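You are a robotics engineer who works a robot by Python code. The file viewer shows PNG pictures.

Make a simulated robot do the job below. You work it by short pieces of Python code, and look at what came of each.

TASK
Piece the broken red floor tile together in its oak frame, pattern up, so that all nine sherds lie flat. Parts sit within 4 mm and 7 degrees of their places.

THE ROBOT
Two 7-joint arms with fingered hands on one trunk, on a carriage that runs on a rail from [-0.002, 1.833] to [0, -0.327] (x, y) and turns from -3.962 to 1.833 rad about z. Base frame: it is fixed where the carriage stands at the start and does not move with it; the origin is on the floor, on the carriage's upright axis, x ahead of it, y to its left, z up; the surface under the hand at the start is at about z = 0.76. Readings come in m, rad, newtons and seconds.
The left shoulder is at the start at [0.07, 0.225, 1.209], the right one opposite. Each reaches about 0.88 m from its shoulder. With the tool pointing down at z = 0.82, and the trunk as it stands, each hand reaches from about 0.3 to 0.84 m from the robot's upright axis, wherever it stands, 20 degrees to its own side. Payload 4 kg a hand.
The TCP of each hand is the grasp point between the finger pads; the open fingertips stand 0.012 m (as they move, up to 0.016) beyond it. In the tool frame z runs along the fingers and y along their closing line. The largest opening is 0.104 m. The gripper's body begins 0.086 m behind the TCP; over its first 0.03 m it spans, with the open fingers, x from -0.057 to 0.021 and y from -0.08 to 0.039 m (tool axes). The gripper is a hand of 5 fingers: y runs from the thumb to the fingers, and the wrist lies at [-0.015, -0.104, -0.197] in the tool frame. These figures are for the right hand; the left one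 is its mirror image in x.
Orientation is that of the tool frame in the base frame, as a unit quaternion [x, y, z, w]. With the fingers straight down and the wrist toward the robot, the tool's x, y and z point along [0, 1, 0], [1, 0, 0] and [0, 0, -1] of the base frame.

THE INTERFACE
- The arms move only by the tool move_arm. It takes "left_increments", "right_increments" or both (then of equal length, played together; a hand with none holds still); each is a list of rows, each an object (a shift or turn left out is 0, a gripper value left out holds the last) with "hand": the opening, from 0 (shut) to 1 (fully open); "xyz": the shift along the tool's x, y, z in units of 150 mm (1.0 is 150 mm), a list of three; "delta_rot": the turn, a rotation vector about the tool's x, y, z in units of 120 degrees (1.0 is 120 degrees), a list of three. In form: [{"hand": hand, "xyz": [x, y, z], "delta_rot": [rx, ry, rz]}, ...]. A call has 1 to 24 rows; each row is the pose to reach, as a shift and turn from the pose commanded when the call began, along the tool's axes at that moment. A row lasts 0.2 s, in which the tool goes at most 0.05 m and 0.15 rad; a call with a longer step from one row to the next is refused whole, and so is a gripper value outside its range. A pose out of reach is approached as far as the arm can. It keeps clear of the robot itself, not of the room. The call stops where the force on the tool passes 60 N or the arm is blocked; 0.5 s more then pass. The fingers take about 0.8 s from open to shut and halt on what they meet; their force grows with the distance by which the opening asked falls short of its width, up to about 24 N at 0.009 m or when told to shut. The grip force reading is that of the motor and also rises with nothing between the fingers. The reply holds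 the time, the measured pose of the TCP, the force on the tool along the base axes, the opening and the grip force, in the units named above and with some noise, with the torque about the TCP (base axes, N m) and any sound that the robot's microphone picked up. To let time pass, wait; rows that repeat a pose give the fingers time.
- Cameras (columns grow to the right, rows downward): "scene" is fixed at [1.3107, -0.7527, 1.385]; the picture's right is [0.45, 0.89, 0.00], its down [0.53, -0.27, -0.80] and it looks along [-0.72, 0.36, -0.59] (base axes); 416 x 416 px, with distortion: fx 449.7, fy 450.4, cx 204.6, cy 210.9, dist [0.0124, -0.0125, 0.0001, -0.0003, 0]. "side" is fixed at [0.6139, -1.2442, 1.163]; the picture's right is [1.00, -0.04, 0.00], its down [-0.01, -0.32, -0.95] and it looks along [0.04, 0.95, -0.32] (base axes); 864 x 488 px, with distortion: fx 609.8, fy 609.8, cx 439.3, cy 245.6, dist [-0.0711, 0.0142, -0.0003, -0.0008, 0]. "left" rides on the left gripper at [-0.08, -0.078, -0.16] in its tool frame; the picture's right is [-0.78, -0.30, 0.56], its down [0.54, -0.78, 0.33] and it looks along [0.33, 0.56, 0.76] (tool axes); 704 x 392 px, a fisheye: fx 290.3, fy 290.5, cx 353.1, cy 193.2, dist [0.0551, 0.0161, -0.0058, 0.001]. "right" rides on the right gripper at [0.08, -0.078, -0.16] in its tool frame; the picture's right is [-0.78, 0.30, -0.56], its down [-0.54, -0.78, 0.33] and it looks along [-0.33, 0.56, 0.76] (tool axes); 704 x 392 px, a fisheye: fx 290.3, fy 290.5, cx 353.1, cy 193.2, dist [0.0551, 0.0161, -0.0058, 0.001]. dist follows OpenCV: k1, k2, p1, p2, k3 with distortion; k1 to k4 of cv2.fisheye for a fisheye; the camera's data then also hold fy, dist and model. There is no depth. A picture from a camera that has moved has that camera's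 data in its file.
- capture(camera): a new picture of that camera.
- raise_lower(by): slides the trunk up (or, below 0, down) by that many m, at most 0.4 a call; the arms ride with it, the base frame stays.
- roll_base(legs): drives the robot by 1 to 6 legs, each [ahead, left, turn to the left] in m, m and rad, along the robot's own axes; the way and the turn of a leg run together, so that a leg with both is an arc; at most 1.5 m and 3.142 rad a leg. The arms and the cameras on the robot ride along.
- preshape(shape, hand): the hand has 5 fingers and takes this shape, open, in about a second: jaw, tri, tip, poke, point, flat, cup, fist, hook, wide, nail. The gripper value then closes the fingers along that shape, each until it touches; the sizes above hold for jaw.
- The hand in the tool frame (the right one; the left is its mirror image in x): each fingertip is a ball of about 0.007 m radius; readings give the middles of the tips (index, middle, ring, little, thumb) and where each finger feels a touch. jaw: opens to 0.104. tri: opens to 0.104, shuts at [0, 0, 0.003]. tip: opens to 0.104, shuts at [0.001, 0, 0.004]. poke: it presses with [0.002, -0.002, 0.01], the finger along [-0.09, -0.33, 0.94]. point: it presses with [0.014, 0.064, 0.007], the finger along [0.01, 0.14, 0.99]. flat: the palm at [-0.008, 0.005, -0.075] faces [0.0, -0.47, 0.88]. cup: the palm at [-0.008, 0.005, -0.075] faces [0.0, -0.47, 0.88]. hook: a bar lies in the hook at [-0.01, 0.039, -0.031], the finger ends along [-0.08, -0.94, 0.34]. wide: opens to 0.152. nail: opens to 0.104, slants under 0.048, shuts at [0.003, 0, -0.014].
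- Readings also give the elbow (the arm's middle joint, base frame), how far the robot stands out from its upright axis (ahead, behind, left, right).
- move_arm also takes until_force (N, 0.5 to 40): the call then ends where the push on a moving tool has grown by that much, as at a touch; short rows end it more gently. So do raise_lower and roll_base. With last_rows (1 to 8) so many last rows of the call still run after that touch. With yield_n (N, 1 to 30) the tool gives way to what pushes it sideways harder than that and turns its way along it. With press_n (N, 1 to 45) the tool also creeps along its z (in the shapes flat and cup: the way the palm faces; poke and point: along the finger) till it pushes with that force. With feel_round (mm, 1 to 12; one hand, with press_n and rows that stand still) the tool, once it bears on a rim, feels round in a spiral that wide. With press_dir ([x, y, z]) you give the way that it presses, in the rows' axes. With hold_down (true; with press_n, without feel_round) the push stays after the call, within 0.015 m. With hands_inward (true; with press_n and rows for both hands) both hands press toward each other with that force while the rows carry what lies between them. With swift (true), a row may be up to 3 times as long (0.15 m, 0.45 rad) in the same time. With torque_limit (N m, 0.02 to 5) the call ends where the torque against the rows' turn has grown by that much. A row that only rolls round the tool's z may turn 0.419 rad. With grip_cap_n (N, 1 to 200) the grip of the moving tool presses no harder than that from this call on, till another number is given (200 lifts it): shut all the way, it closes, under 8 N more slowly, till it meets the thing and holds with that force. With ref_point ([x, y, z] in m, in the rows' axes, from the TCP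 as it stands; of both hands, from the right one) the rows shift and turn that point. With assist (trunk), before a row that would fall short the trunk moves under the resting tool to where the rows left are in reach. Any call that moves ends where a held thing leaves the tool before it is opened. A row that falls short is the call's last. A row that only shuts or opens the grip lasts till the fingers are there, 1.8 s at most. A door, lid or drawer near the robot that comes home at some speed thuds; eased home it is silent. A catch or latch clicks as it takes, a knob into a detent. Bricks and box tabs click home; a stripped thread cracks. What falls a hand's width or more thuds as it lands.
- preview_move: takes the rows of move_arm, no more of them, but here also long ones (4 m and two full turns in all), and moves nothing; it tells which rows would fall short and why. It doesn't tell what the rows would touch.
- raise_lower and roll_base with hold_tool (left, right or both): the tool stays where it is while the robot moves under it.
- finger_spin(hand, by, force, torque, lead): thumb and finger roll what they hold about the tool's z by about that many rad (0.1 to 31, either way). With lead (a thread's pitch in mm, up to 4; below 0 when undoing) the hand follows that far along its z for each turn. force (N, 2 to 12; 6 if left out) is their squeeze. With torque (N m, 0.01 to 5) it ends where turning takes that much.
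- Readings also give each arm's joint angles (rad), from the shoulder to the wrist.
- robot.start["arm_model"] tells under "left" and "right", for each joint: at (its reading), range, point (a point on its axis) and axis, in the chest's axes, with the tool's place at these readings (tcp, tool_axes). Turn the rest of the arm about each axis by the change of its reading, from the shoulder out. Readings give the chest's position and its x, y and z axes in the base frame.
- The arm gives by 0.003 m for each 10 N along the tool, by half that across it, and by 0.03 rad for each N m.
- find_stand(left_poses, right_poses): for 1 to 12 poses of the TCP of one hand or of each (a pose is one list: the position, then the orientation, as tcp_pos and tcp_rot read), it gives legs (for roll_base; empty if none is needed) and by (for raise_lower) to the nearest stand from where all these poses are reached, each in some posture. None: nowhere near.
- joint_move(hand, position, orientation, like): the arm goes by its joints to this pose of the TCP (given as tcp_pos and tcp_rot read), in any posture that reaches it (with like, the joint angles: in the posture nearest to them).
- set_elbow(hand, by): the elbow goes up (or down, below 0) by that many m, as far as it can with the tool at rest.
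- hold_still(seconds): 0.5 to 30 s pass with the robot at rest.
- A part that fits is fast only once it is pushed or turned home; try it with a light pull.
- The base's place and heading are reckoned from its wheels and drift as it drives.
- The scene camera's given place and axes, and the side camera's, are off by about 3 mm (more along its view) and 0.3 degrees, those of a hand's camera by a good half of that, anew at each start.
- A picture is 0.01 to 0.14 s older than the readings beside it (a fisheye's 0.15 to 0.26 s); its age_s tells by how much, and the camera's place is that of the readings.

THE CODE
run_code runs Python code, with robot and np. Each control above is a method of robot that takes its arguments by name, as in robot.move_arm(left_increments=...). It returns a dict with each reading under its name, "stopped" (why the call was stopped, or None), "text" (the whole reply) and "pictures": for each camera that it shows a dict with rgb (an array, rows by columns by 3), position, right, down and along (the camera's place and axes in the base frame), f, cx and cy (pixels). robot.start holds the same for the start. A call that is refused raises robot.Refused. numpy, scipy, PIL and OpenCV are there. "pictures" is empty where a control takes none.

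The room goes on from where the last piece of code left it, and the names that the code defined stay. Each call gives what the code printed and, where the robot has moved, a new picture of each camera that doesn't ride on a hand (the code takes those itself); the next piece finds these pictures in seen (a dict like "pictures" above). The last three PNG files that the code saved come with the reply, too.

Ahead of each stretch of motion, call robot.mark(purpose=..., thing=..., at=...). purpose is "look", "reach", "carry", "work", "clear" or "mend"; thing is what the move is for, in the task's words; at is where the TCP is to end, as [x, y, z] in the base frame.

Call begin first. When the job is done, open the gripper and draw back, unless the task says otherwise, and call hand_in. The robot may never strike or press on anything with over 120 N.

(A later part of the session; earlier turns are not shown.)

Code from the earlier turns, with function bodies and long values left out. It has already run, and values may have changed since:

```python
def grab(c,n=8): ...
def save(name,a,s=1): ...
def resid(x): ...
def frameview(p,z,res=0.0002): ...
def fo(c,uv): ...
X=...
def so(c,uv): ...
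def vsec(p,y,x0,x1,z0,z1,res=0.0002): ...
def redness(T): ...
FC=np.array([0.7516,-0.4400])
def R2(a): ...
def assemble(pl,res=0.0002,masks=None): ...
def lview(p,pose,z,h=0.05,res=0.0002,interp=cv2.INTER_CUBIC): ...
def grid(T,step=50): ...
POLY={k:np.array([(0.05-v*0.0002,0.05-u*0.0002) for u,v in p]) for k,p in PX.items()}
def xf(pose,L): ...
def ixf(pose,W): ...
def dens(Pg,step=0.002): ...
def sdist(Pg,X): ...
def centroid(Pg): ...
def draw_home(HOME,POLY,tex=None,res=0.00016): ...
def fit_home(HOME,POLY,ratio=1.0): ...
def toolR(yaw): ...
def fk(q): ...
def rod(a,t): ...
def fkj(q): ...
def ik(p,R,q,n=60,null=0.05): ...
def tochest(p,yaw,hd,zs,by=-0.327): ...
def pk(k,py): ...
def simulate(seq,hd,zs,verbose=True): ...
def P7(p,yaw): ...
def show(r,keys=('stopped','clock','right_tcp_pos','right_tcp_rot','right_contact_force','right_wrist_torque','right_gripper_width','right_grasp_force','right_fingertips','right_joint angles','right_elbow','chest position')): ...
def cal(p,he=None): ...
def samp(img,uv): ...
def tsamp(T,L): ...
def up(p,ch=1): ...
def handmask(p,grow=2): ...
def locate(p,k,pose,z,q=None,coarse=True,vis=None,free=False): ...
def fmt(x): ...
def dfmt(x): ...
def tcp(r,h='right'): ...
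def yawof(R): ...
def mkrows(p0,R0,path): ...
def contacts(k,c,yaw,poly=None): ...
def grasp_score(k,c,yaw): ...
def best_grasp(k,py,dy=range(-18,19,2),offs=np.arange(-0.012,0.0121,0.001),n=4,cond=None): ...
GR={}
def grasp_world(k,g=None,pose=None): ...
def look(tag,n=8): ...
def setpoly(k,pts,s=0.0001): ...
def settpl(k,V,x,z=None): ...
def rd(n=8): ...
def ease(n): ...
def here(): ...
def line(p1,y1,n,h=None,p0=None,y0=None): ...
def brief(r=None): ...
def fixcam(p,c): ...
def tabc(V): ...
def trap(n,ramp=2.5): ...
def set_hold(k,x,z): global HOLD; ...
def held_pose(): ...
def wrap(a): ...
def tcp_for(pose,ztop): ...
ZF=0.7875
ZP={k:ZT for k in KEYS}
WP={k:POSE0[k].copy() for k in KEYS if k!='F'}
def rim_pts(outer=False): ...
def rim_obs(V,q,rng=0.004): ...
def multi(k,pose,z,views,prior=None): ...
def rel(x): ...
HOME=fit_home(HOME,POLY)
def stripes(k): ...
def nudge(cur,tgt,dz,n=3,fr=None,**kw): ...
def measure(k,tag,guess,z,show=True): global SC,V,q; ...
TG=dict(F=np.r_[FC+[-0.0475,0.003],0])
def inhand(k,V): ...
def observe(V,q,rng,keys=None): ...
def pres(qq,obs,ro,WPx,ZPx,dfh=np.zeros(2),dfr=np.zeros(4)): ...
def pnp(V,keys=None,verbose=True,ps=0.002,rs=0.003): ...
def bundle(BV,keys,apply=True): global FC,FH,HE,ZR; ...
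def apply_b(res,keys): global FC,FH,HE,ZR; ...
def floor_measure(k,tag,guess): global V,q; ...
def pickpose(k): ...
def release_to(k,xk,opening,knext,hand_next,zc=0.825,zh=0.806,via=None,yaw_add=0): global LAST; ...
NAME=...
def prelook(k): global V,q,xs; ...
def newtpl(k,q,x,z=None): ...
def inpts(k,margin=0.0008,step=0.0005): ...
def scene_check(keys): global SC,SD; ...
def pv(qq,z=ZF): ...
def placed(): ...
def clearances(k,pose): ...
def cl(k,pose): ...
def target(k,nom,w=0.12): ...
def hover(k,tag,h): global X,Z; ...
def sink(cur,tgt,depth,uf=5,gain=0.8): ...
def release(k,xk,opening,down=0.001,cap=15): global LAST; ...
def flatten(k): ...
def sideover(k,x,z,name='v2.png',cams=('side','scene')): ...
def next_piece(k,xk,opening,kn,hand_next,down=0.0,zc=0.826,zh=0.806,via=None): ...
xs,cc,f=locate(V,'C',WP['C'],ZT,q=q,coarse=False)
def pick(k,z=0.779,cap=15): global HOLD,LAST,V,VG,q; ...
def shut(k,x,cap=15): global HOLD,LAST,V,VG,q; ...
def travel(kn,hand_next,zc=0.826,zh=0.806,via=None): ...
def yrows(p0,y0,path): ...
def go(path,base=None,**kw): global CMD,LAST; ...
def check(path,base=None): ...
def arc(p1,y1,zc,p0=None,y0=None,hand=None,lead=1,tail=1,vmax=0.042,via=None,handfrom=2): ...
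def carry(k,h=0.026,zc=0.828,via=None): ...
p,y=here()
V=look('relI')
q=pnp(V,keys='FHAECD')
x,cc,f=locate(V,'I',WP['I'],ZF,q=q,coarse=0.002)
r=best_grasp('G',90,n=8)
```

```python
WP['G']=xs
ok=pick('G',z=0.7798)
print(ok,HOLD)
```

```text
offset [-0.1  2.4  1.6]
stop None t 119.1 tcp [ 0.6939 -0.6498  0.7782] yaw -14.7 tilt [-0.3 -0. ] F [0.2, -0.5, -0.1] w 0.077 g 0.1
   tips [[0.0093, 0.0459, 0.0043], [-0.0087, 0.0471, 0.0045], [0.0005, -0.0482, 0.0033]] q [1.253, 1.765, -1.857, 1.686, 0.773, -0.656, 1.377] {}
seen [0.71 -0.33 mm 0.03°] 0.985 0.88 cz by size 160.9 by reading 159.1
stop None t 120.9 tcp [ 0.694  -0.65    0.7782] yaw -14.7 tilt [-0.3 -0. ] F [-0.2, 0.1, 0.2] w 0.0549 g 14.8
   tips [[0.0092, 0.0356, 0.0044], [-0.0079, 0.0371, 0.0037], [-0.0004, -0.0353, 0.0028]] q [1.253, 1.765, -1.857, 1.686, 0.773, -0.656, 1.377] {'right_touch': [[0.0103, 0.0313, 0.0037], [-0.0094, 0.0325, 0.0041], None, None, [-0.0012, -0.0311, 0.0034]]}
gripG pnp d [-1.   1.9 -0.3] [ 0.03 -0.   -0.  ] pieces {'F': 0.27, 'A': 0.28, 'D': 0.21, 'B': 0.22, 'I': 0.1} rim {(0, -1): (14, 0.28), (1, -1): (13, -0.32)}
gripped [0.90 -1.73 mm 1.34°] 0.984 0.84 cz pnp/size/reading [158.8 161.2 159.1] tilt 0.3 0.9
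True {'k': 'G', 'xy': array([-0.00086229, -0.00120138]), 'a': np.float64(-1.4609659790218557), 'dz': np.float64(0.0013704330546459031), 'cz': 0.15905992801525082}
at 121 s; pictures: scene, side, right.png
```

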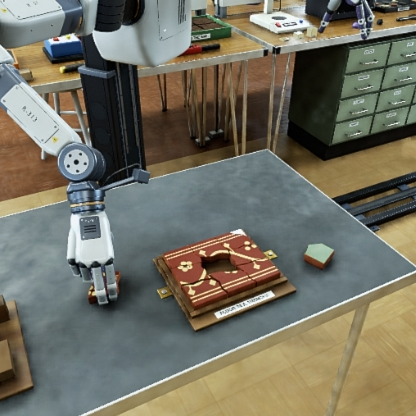

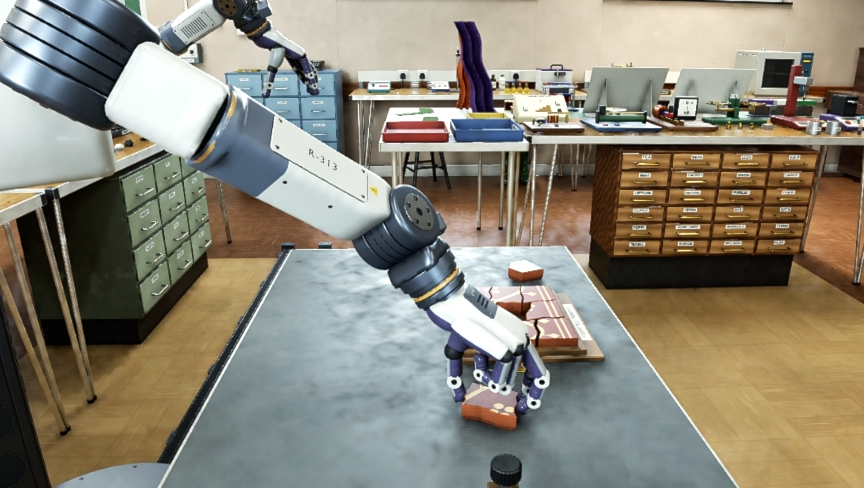

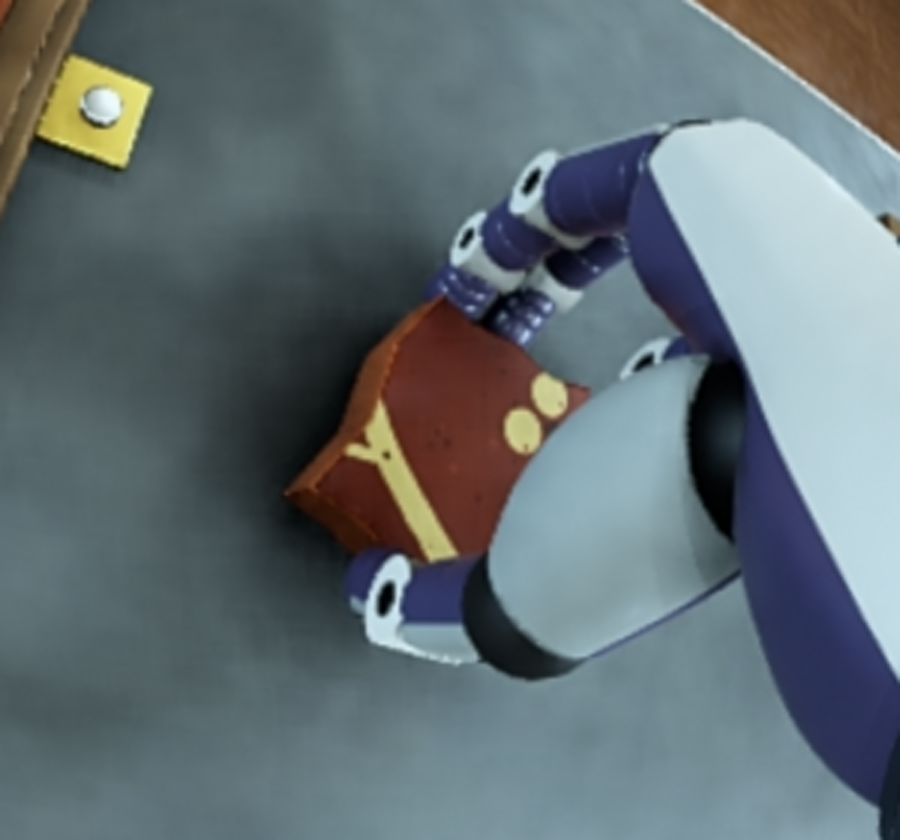

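```python
if carry('G',h=0.024,zc=0.826):
    hover('G','hovG',0.024)
    sideover('G',X,Z)
    save('right.png',V['rgb'],2)
```

```text
17 rows, max step 0.026 m 0.137 rad; every row is in reach
stop None t 124.7 tcp [ 0.7467 -0.4427  0.8094] yaw 84.4 tilt [-0.1  0.1] F [0.4, 0.2, -1.1] w 0.0546 g 14.9
   tips [[0.0092, 0.0356, 0.0044], [-0.0094, 0.0363, 0.0041], [0.0015, -0.0347, 0.003]] q [1.286, 1.285, -1.667, 1.084, 2.361, -0.972, -1.375] {'right_touch': [[0.0099, 0.0309, 0.0044], [-0.0089, 0.0318, 0.0042], None, None, [-0.0008, -0.0313, 0.0037]]}
hovG pnp d [ 0.2  1.2 -0.3] [-0.04 -0.1  -0.13] pieces {'F': 0.09, 'H': 0.07, 'A': 0.12, 'D': 0.14, 'B': 0.22} rim {(1, 1): (1, 0.55), (0, -1): (6, 0.31), (1, -1): (4, 0.07)}
rigid [-1.9 -1.8 mm 0.1°] z 24.2 tilt 0.0 0.0 0.985 0.84 (expected z 24.0)
hand only [-0.5 -0.8 mm 0.2°] z 21.7 tilt -0.1 1.4
hand+scene [-1.5 -1.6 mm 0.2°] z 23.6 tilt -0.6 0.5
   F [-47.6 3.1 mm -0.2°] vs map [0.11 0.00 mm 0.09°] 0.97 1.0
   H [-45.2 58.1 mm 1.6°] vs map [0.06 -0.06 mm 0.08°] 0.99 0.99
   A [-47.6 -59.1 mm 0.5°] vs map [0.14 0.03 mm 0.02°] 0.99 1.0
   C [-0.1 58.0 mm -1.6°] vs map [-0.19 -0.26 mm -0.36°] 0.91 0.56
   D [0.1 -62.8 mm -2.4°] vs map [-0.02 -0.13 mm 0.01°] 0.97 0.88
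   B [53.6 -60.8 mm -0.0°] vs map [-0.23 0.18 mm 0.19°] 0.99 0.8
to go [-2.59 -1.56 mm 0.73°] {'F': 2.3, 'A': 2.9, 'E': -0.1, 'C': -1.6, 'D': 2.8, 'I': -1.6}
at 125 s; pictures: scene, side, v.png, v2.png, right.png
```

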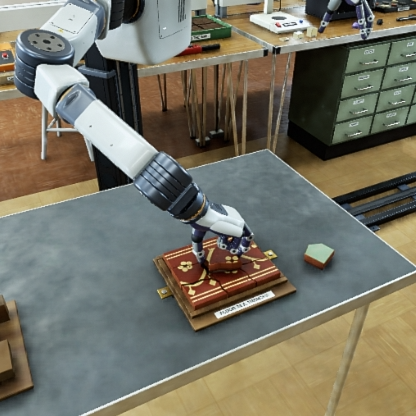

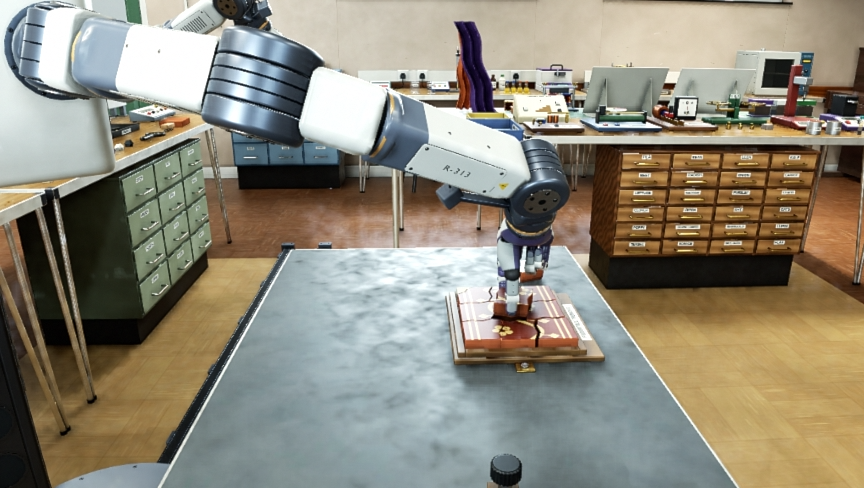

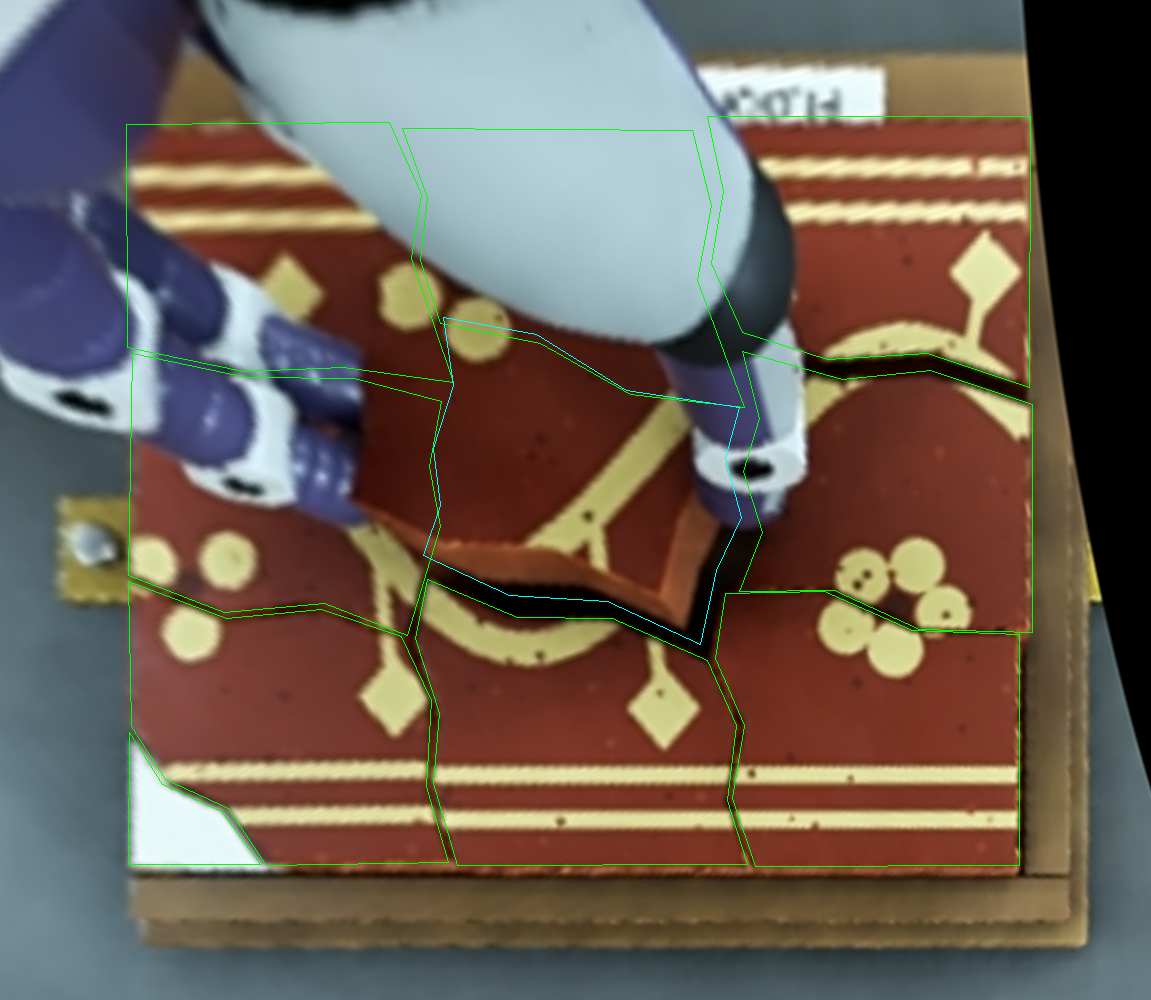

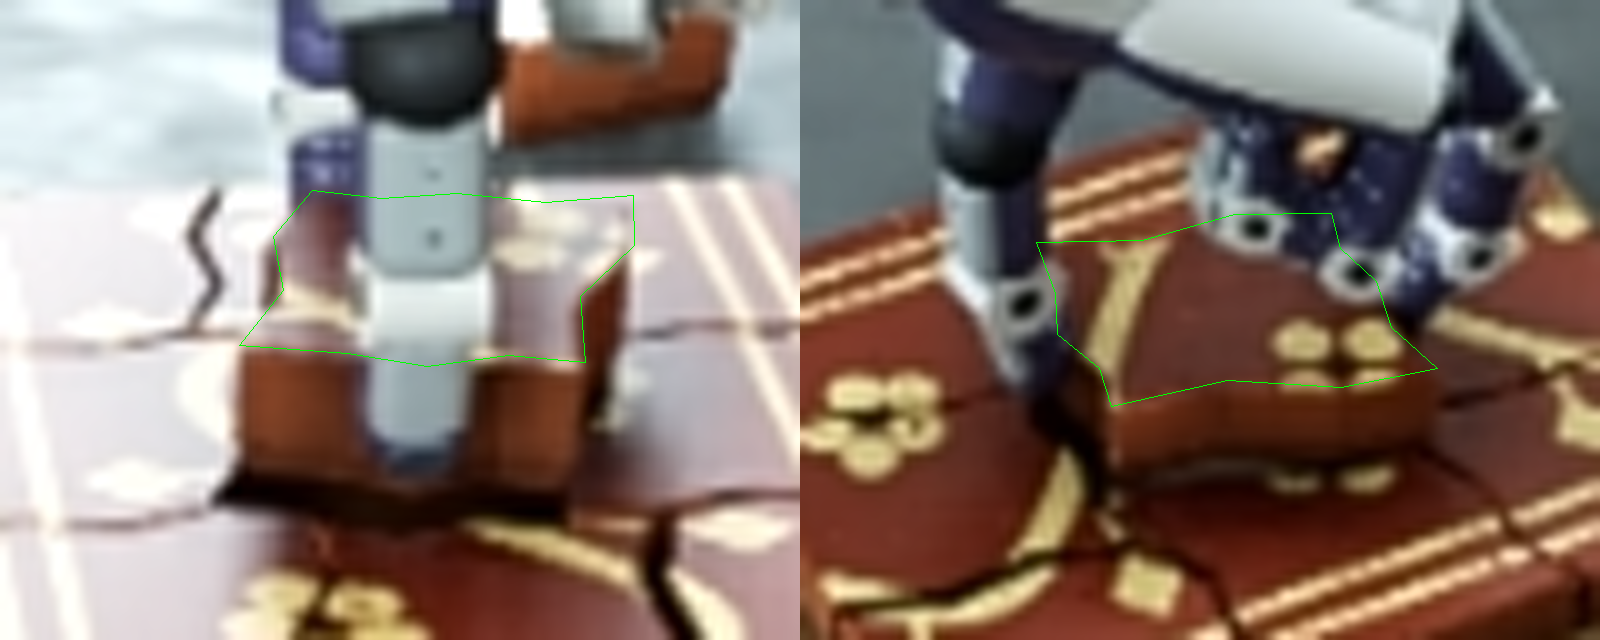

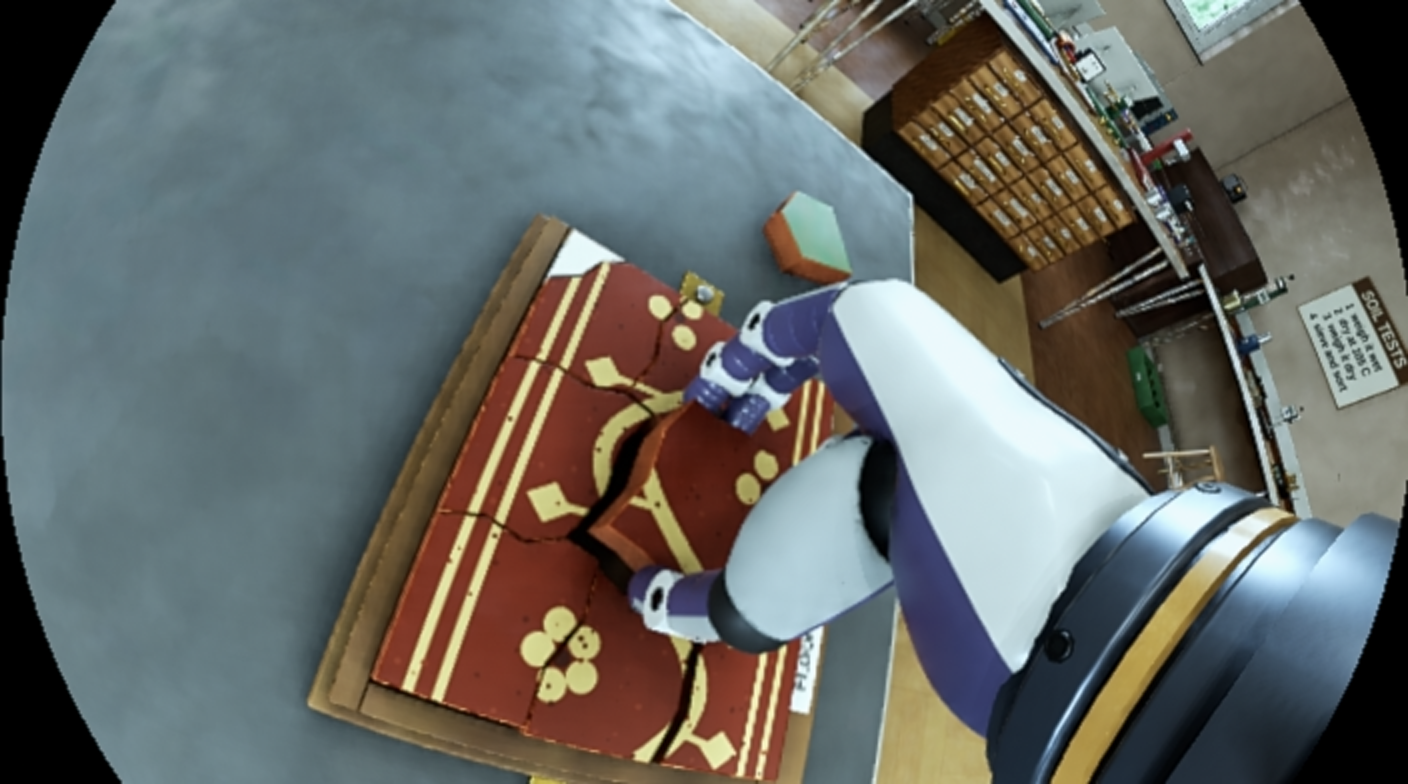

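```python
cur=X.copy(); cur[0]+=0.0002
tg=TG['G'].copy(); tg[0]+=0.0003
nudge(cur,tg,-0.003,n=2); brief()
hover('G','hovG2',0.021)
sideover('G',X,Z)
```

```text
stop None t 125.5 tcp [ 0.744  -0.446   0.8064] yaw 85.1 tilt [-0.1  0. ] F [-0.5, -0.6, -1.7] w 0.0542 g 14.8
   tips [[0.0092, 0.0356, 0.0044], [-0.0094, 0.0363, 0.0041], [0.0015, -0.0347, 0.003]] q [1.276, 1.29, -1.663, 1.089, 2.367, -0.974, -1.395] {'right_touch': [[0.01, 0.031, 0.0041], [-0.0087, 0.0323, 0.0036], None, None, [-0.0011, -0.0319, 0.0033]]}
hovG2 pnp d [-0.1  0.9 -1.1] [-0.02 -0.08 -0.24] pieces {'F': 0.08, 'H': 0.05, 'A': 0.11, 'E': 0.29, 'D': 0.18, 'B': 0.13} rim {(0, -1): (6, 0.19), (1, -1): (5, -0.07)}
rigid [-4.8 -3.3 mm 0.8°] z 19.9 tilt 0.0 0.0 0.986 0.85 (expected z 21.0)
hand only [-3.0 -2.0 mm 1.0°] z 16.8 tilt 0.4 1.6
hand+scene [-4.8 -3.6 mm 0.9°] z 20.2 tilt -1.0 0.1
   F [-47.6 3.1 mm -0.1°] vs map [0.10 0.03 mm 0.10°] 0.95 1.0
   H [-45.2 58.2 mm 1.5°] vs map [0.09 0.02 mm 0.04°] 0.99 0.99
   A [-47.6 -59.1 mm 0.5°] vs map [0.10 -0.02 mm 0.01°] 0.98 1.0
   E [49.5 59.2 mm 0.5°] vs map [-0.28 0.34 mm 0.28°] 0.95 0.5
   D [0.1 -62.9 mm -2.4°] vs map [-0.03 -0.17 mm -0.02°] 0.97 0.83
   B [53.6 -60.9 mm -0.1°] vs map [-0.15 0.13 mm 0.10°] 0.99 0.81
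to go [0.28 -0.05 mm 0.02°] {'F': 0.7, 'A': 0.7, 'E': 0.6, 'C': 0.9, 'D': 2.1, 'I': 0.9}
at 126 s; pictures: scene, side, v.png, v2.png
```

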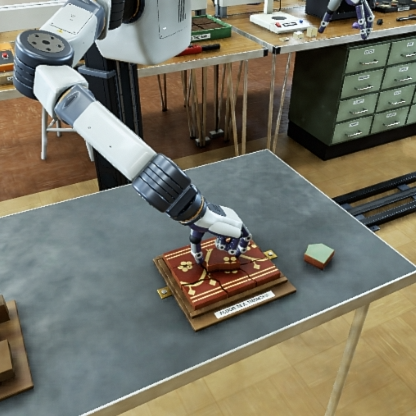

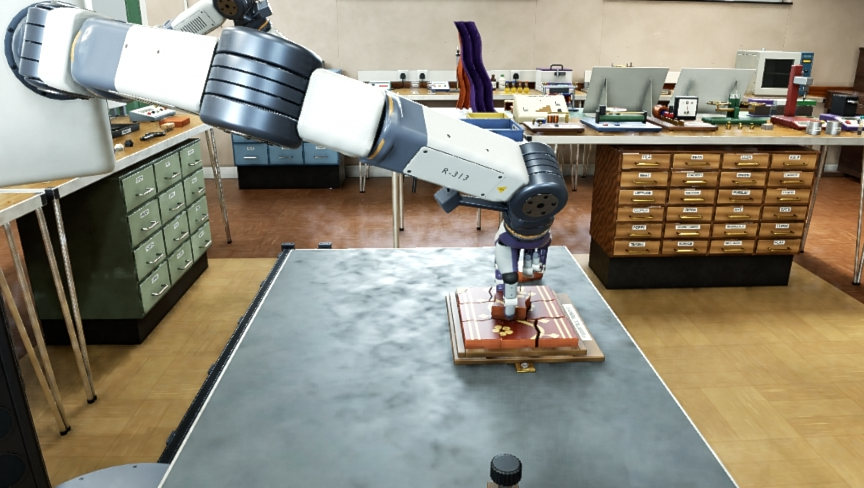

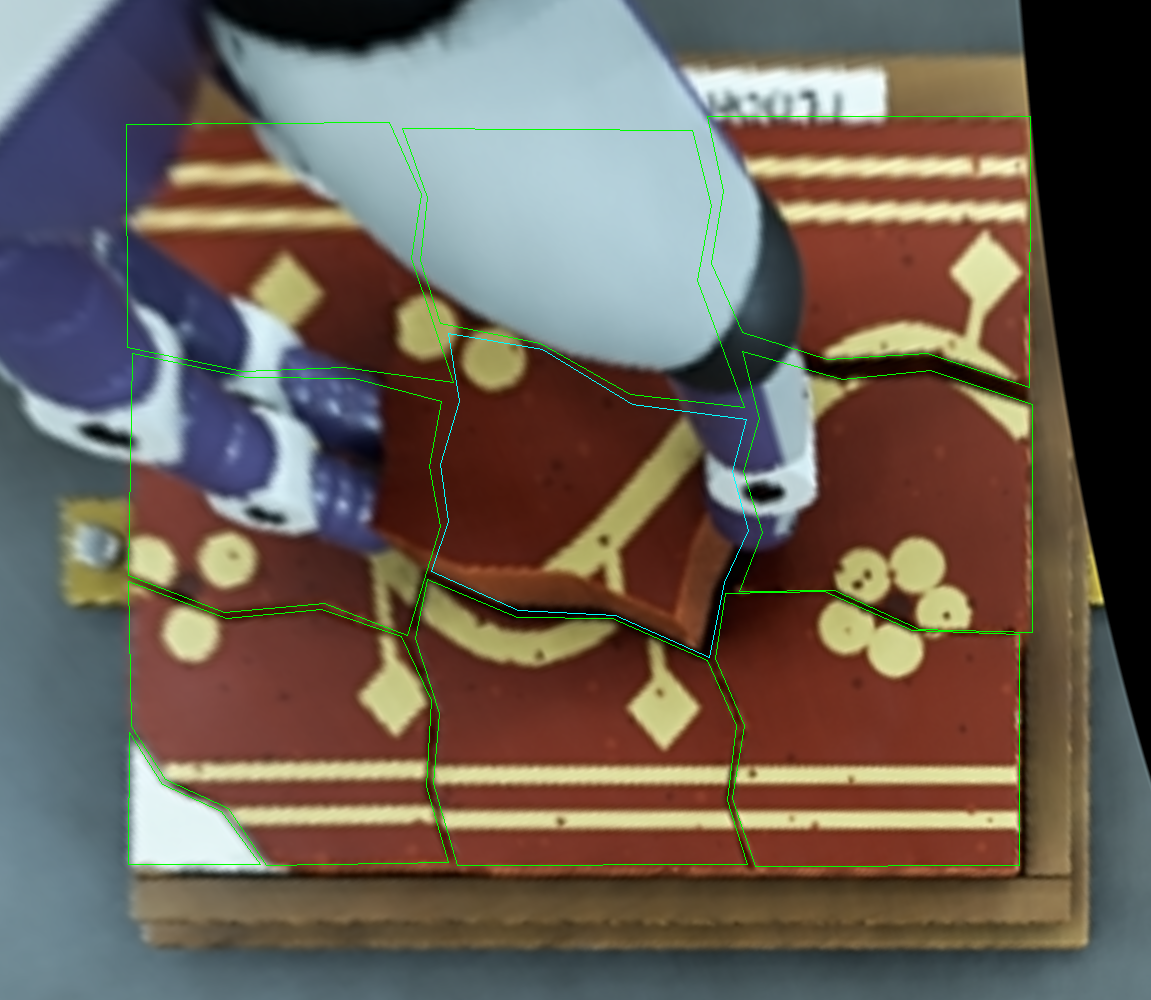

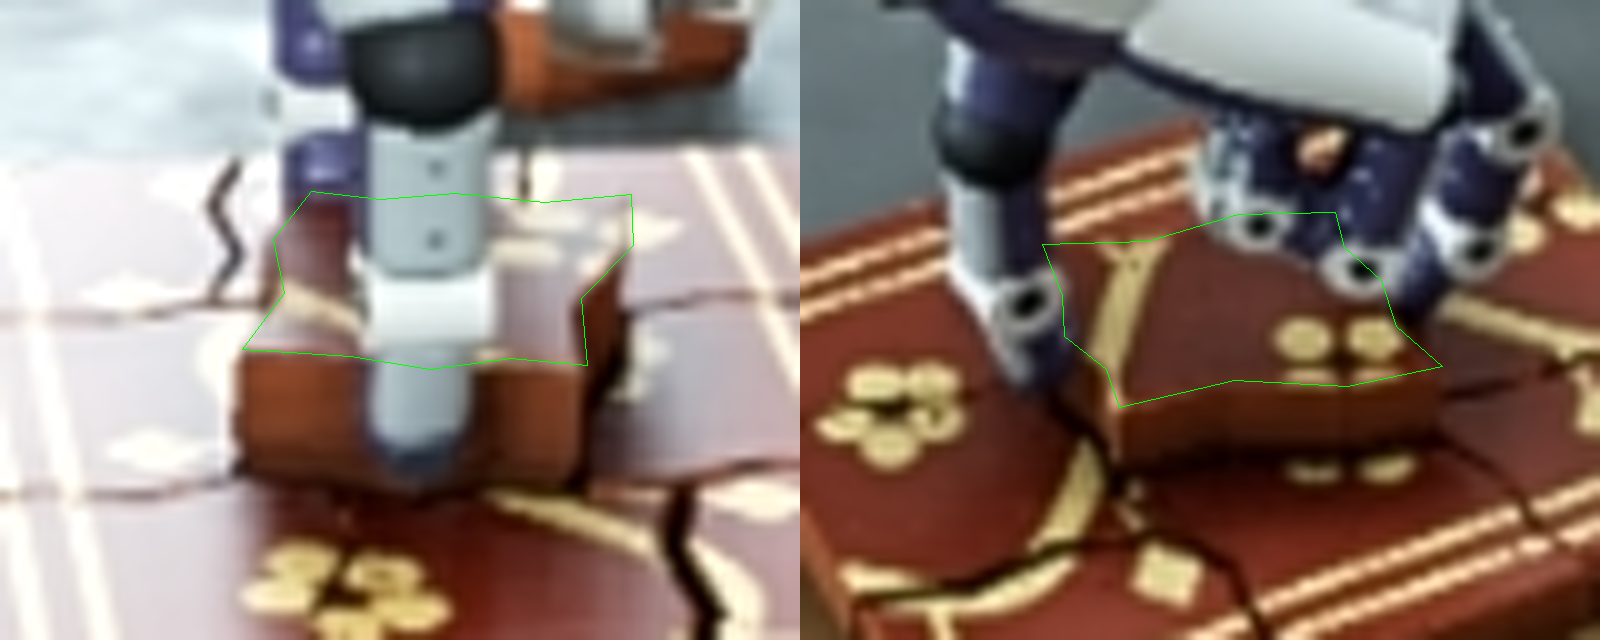

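```python
cur=X.copy(); tg=TG['G'].copy(); tg[0]+=0.0003
sink(cur,tg,0.007,uf=4,gain=1.0)
hover('G','inG',0.013)
sideover('G',X,Z)
```

```text
stop None t 126.3 tcp [ 0.744  -0.4455  0.8012] yaw 85.1 tilt [-0.1  0. ] F [0.3, 0.4, -0.9] w 0.0544 g 14.4
   tips [[0.0092, 0.0356, 0.0044], [-0.0086, 0.0371, 0.0035], [-0.0003, -0.035, 0.0033]] q [1.258, 1.281, -1.662, 1.077, 2.377, -0.965, -1.408] {'right_touch': [[0.0101, 0.0305, 0.0033], [-0.0101, 0.0322, 0.0042], None, None, [-0.0011, -0.0309, 0.0024]]}
   sank 5.2 [0.04, 0.02, -0.01]
inG pnp d [0.9 1.4 0.6] [-0.03 -0.14 -0.05] pieces {'F': 0.08, 'H': 0.06, 'A': 0.12, 'E': 0.18, 'D': 0.2, 'B': 0.15} rim {(0, -1): (6, 0.2), (1, -1): (4, -0.14)}
rigid [-4.4 -3.9 mm 1.7°] z 15.1 tilt 0.0 0.0 0.988 0.84 (expected z 13.0)
hand only [-3.1 -2.9 mm 1.8°] z 12.6 tilt 0.2 1.2
hand+scene [-3.8 -3.6 mm 1.7°] z 14.1 tilt -0.3 0.2
   F [-47.6 3.1 mm -0.2°] vs map [0.09 0.03 mm 0.09°] 0.95 1.0
   H [-45.2 58.2 mm 1.6°] vs map [0.07 0.04 mm 0.10°] 0.99 0.99
   A [-47.6 -59.1 mm 0.5°] vs map [0.09 -0.05 mm 0.00°] 0.98 1.0
   E [49.5 59.0 mm 0.3°] vs map [-0.25 0.07 mm 0.09°] 0.97 0.46
   C [0.1 58.2 mm -1.2°] vs map [0.03 -0.01 mm 0.07°] 0.91 0.36
   D [0.1 -62.9 mm -2.5°] vs map [-0.05 -0.18 mm -0.07°] 0.97 0.8
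   B [53.6 -60.9 mm -0.2°] vs map [-0.16 0.11 mm 0.04°] 0.99 0.8
to go [-0.07 0.53 mm -0.91°] {'F': 1.1, 'A': 0.0, 'E': 0.7, 'C': 1.7, 'D': 1.4, 'I': 0.7}
at 126 s; pictures: scene, side, v.png, v2.png
```

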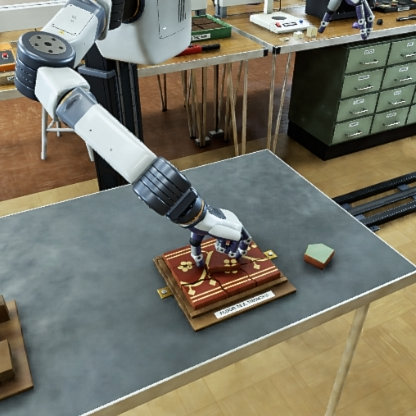

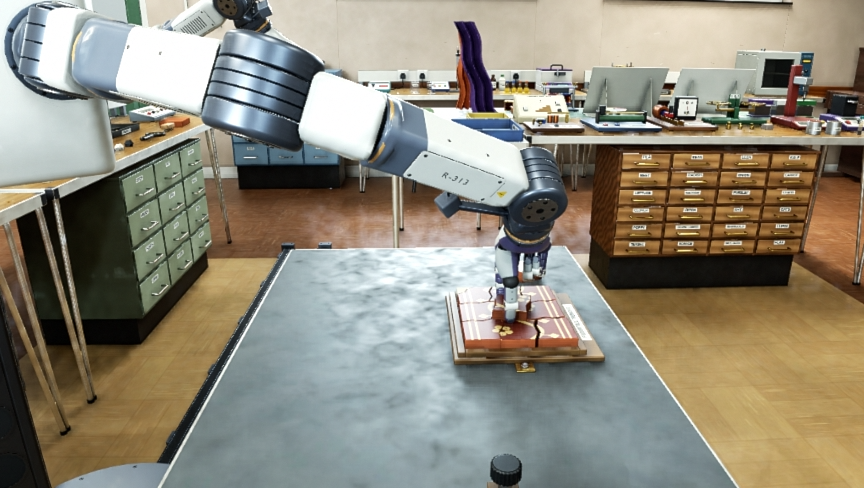

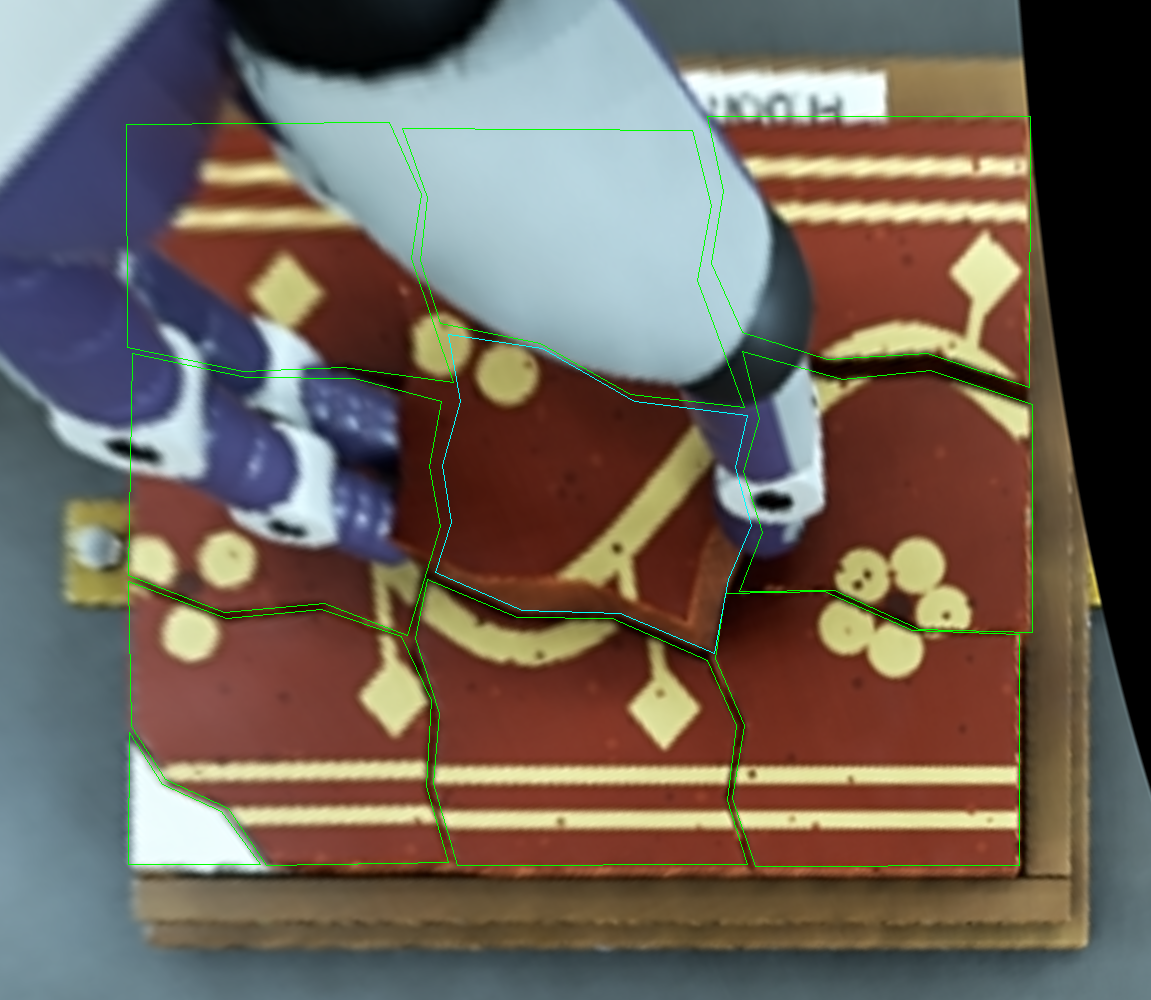

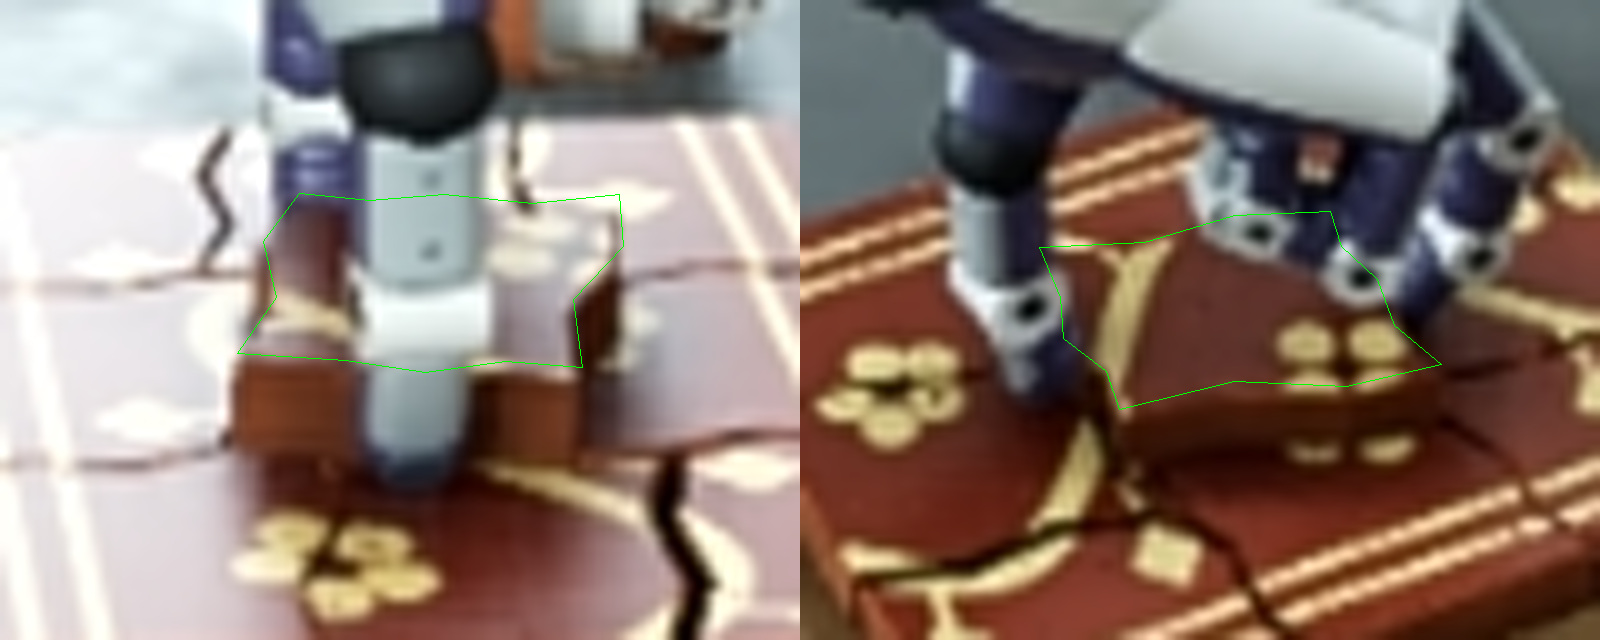

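```python
release('G',TG['G'],0.63,down=0.0015)
xg=floor_measure('G','relG',TG['G'])
SC=fixcam(grab('scene',6),'scene')
print('hand+scene',rel(multi('G',xg,ZF,[(V,q,1,0),(SC,SC,1,4)])))
save('v.png',frameview(q,ZF)); sideover('G',xg,ZF); save('right.png',V['rgb'],2)
```

```text
stop None t 127.8 tcp [ 0.7438 -0.4459  0.8009] yaw 85.1 tilt [0.  0.1] F [-0.2, -1.4, 3.5] w 0.0661 g 0.1
   tips [[0.0085, 0.0402, 0.004], [-0.0082, 0.0406, 0.0046], [-0.0004, -0.0406, 0.0033]] q [1.255, 1.279, -1.66, 1.073, 2.381, -0.965, -1.412] {'right_touch': [None, [-0.011, 0.0411, 0.0119], None, None, None]}
relG pnp d [ 0.   1.1 -0.8] [-0.07 -0.09 -0.06] pieces {'F': 0.14, 'H': 0.1, 'A': 0.34, 'E': 0.18, 'D': 0.12, 'B': 0.2, 'G': 0.22} rim {(0, -1): (4, 0.04), (1, -1): (2, -0.26)}
G at floor height [-4.4 -3.2 mm 1.2°] 0.989 0.98 | free [-4.1 -3.0 mm 1.3°] z -0.6 tilt -0.2 0.4
hand+scene [-4.4 -3.1 mm 1.3°] z -0.1 tilt 0.1 0.2
at 128 s; pictures: scene, side, v.png, v2.png, right.png
```

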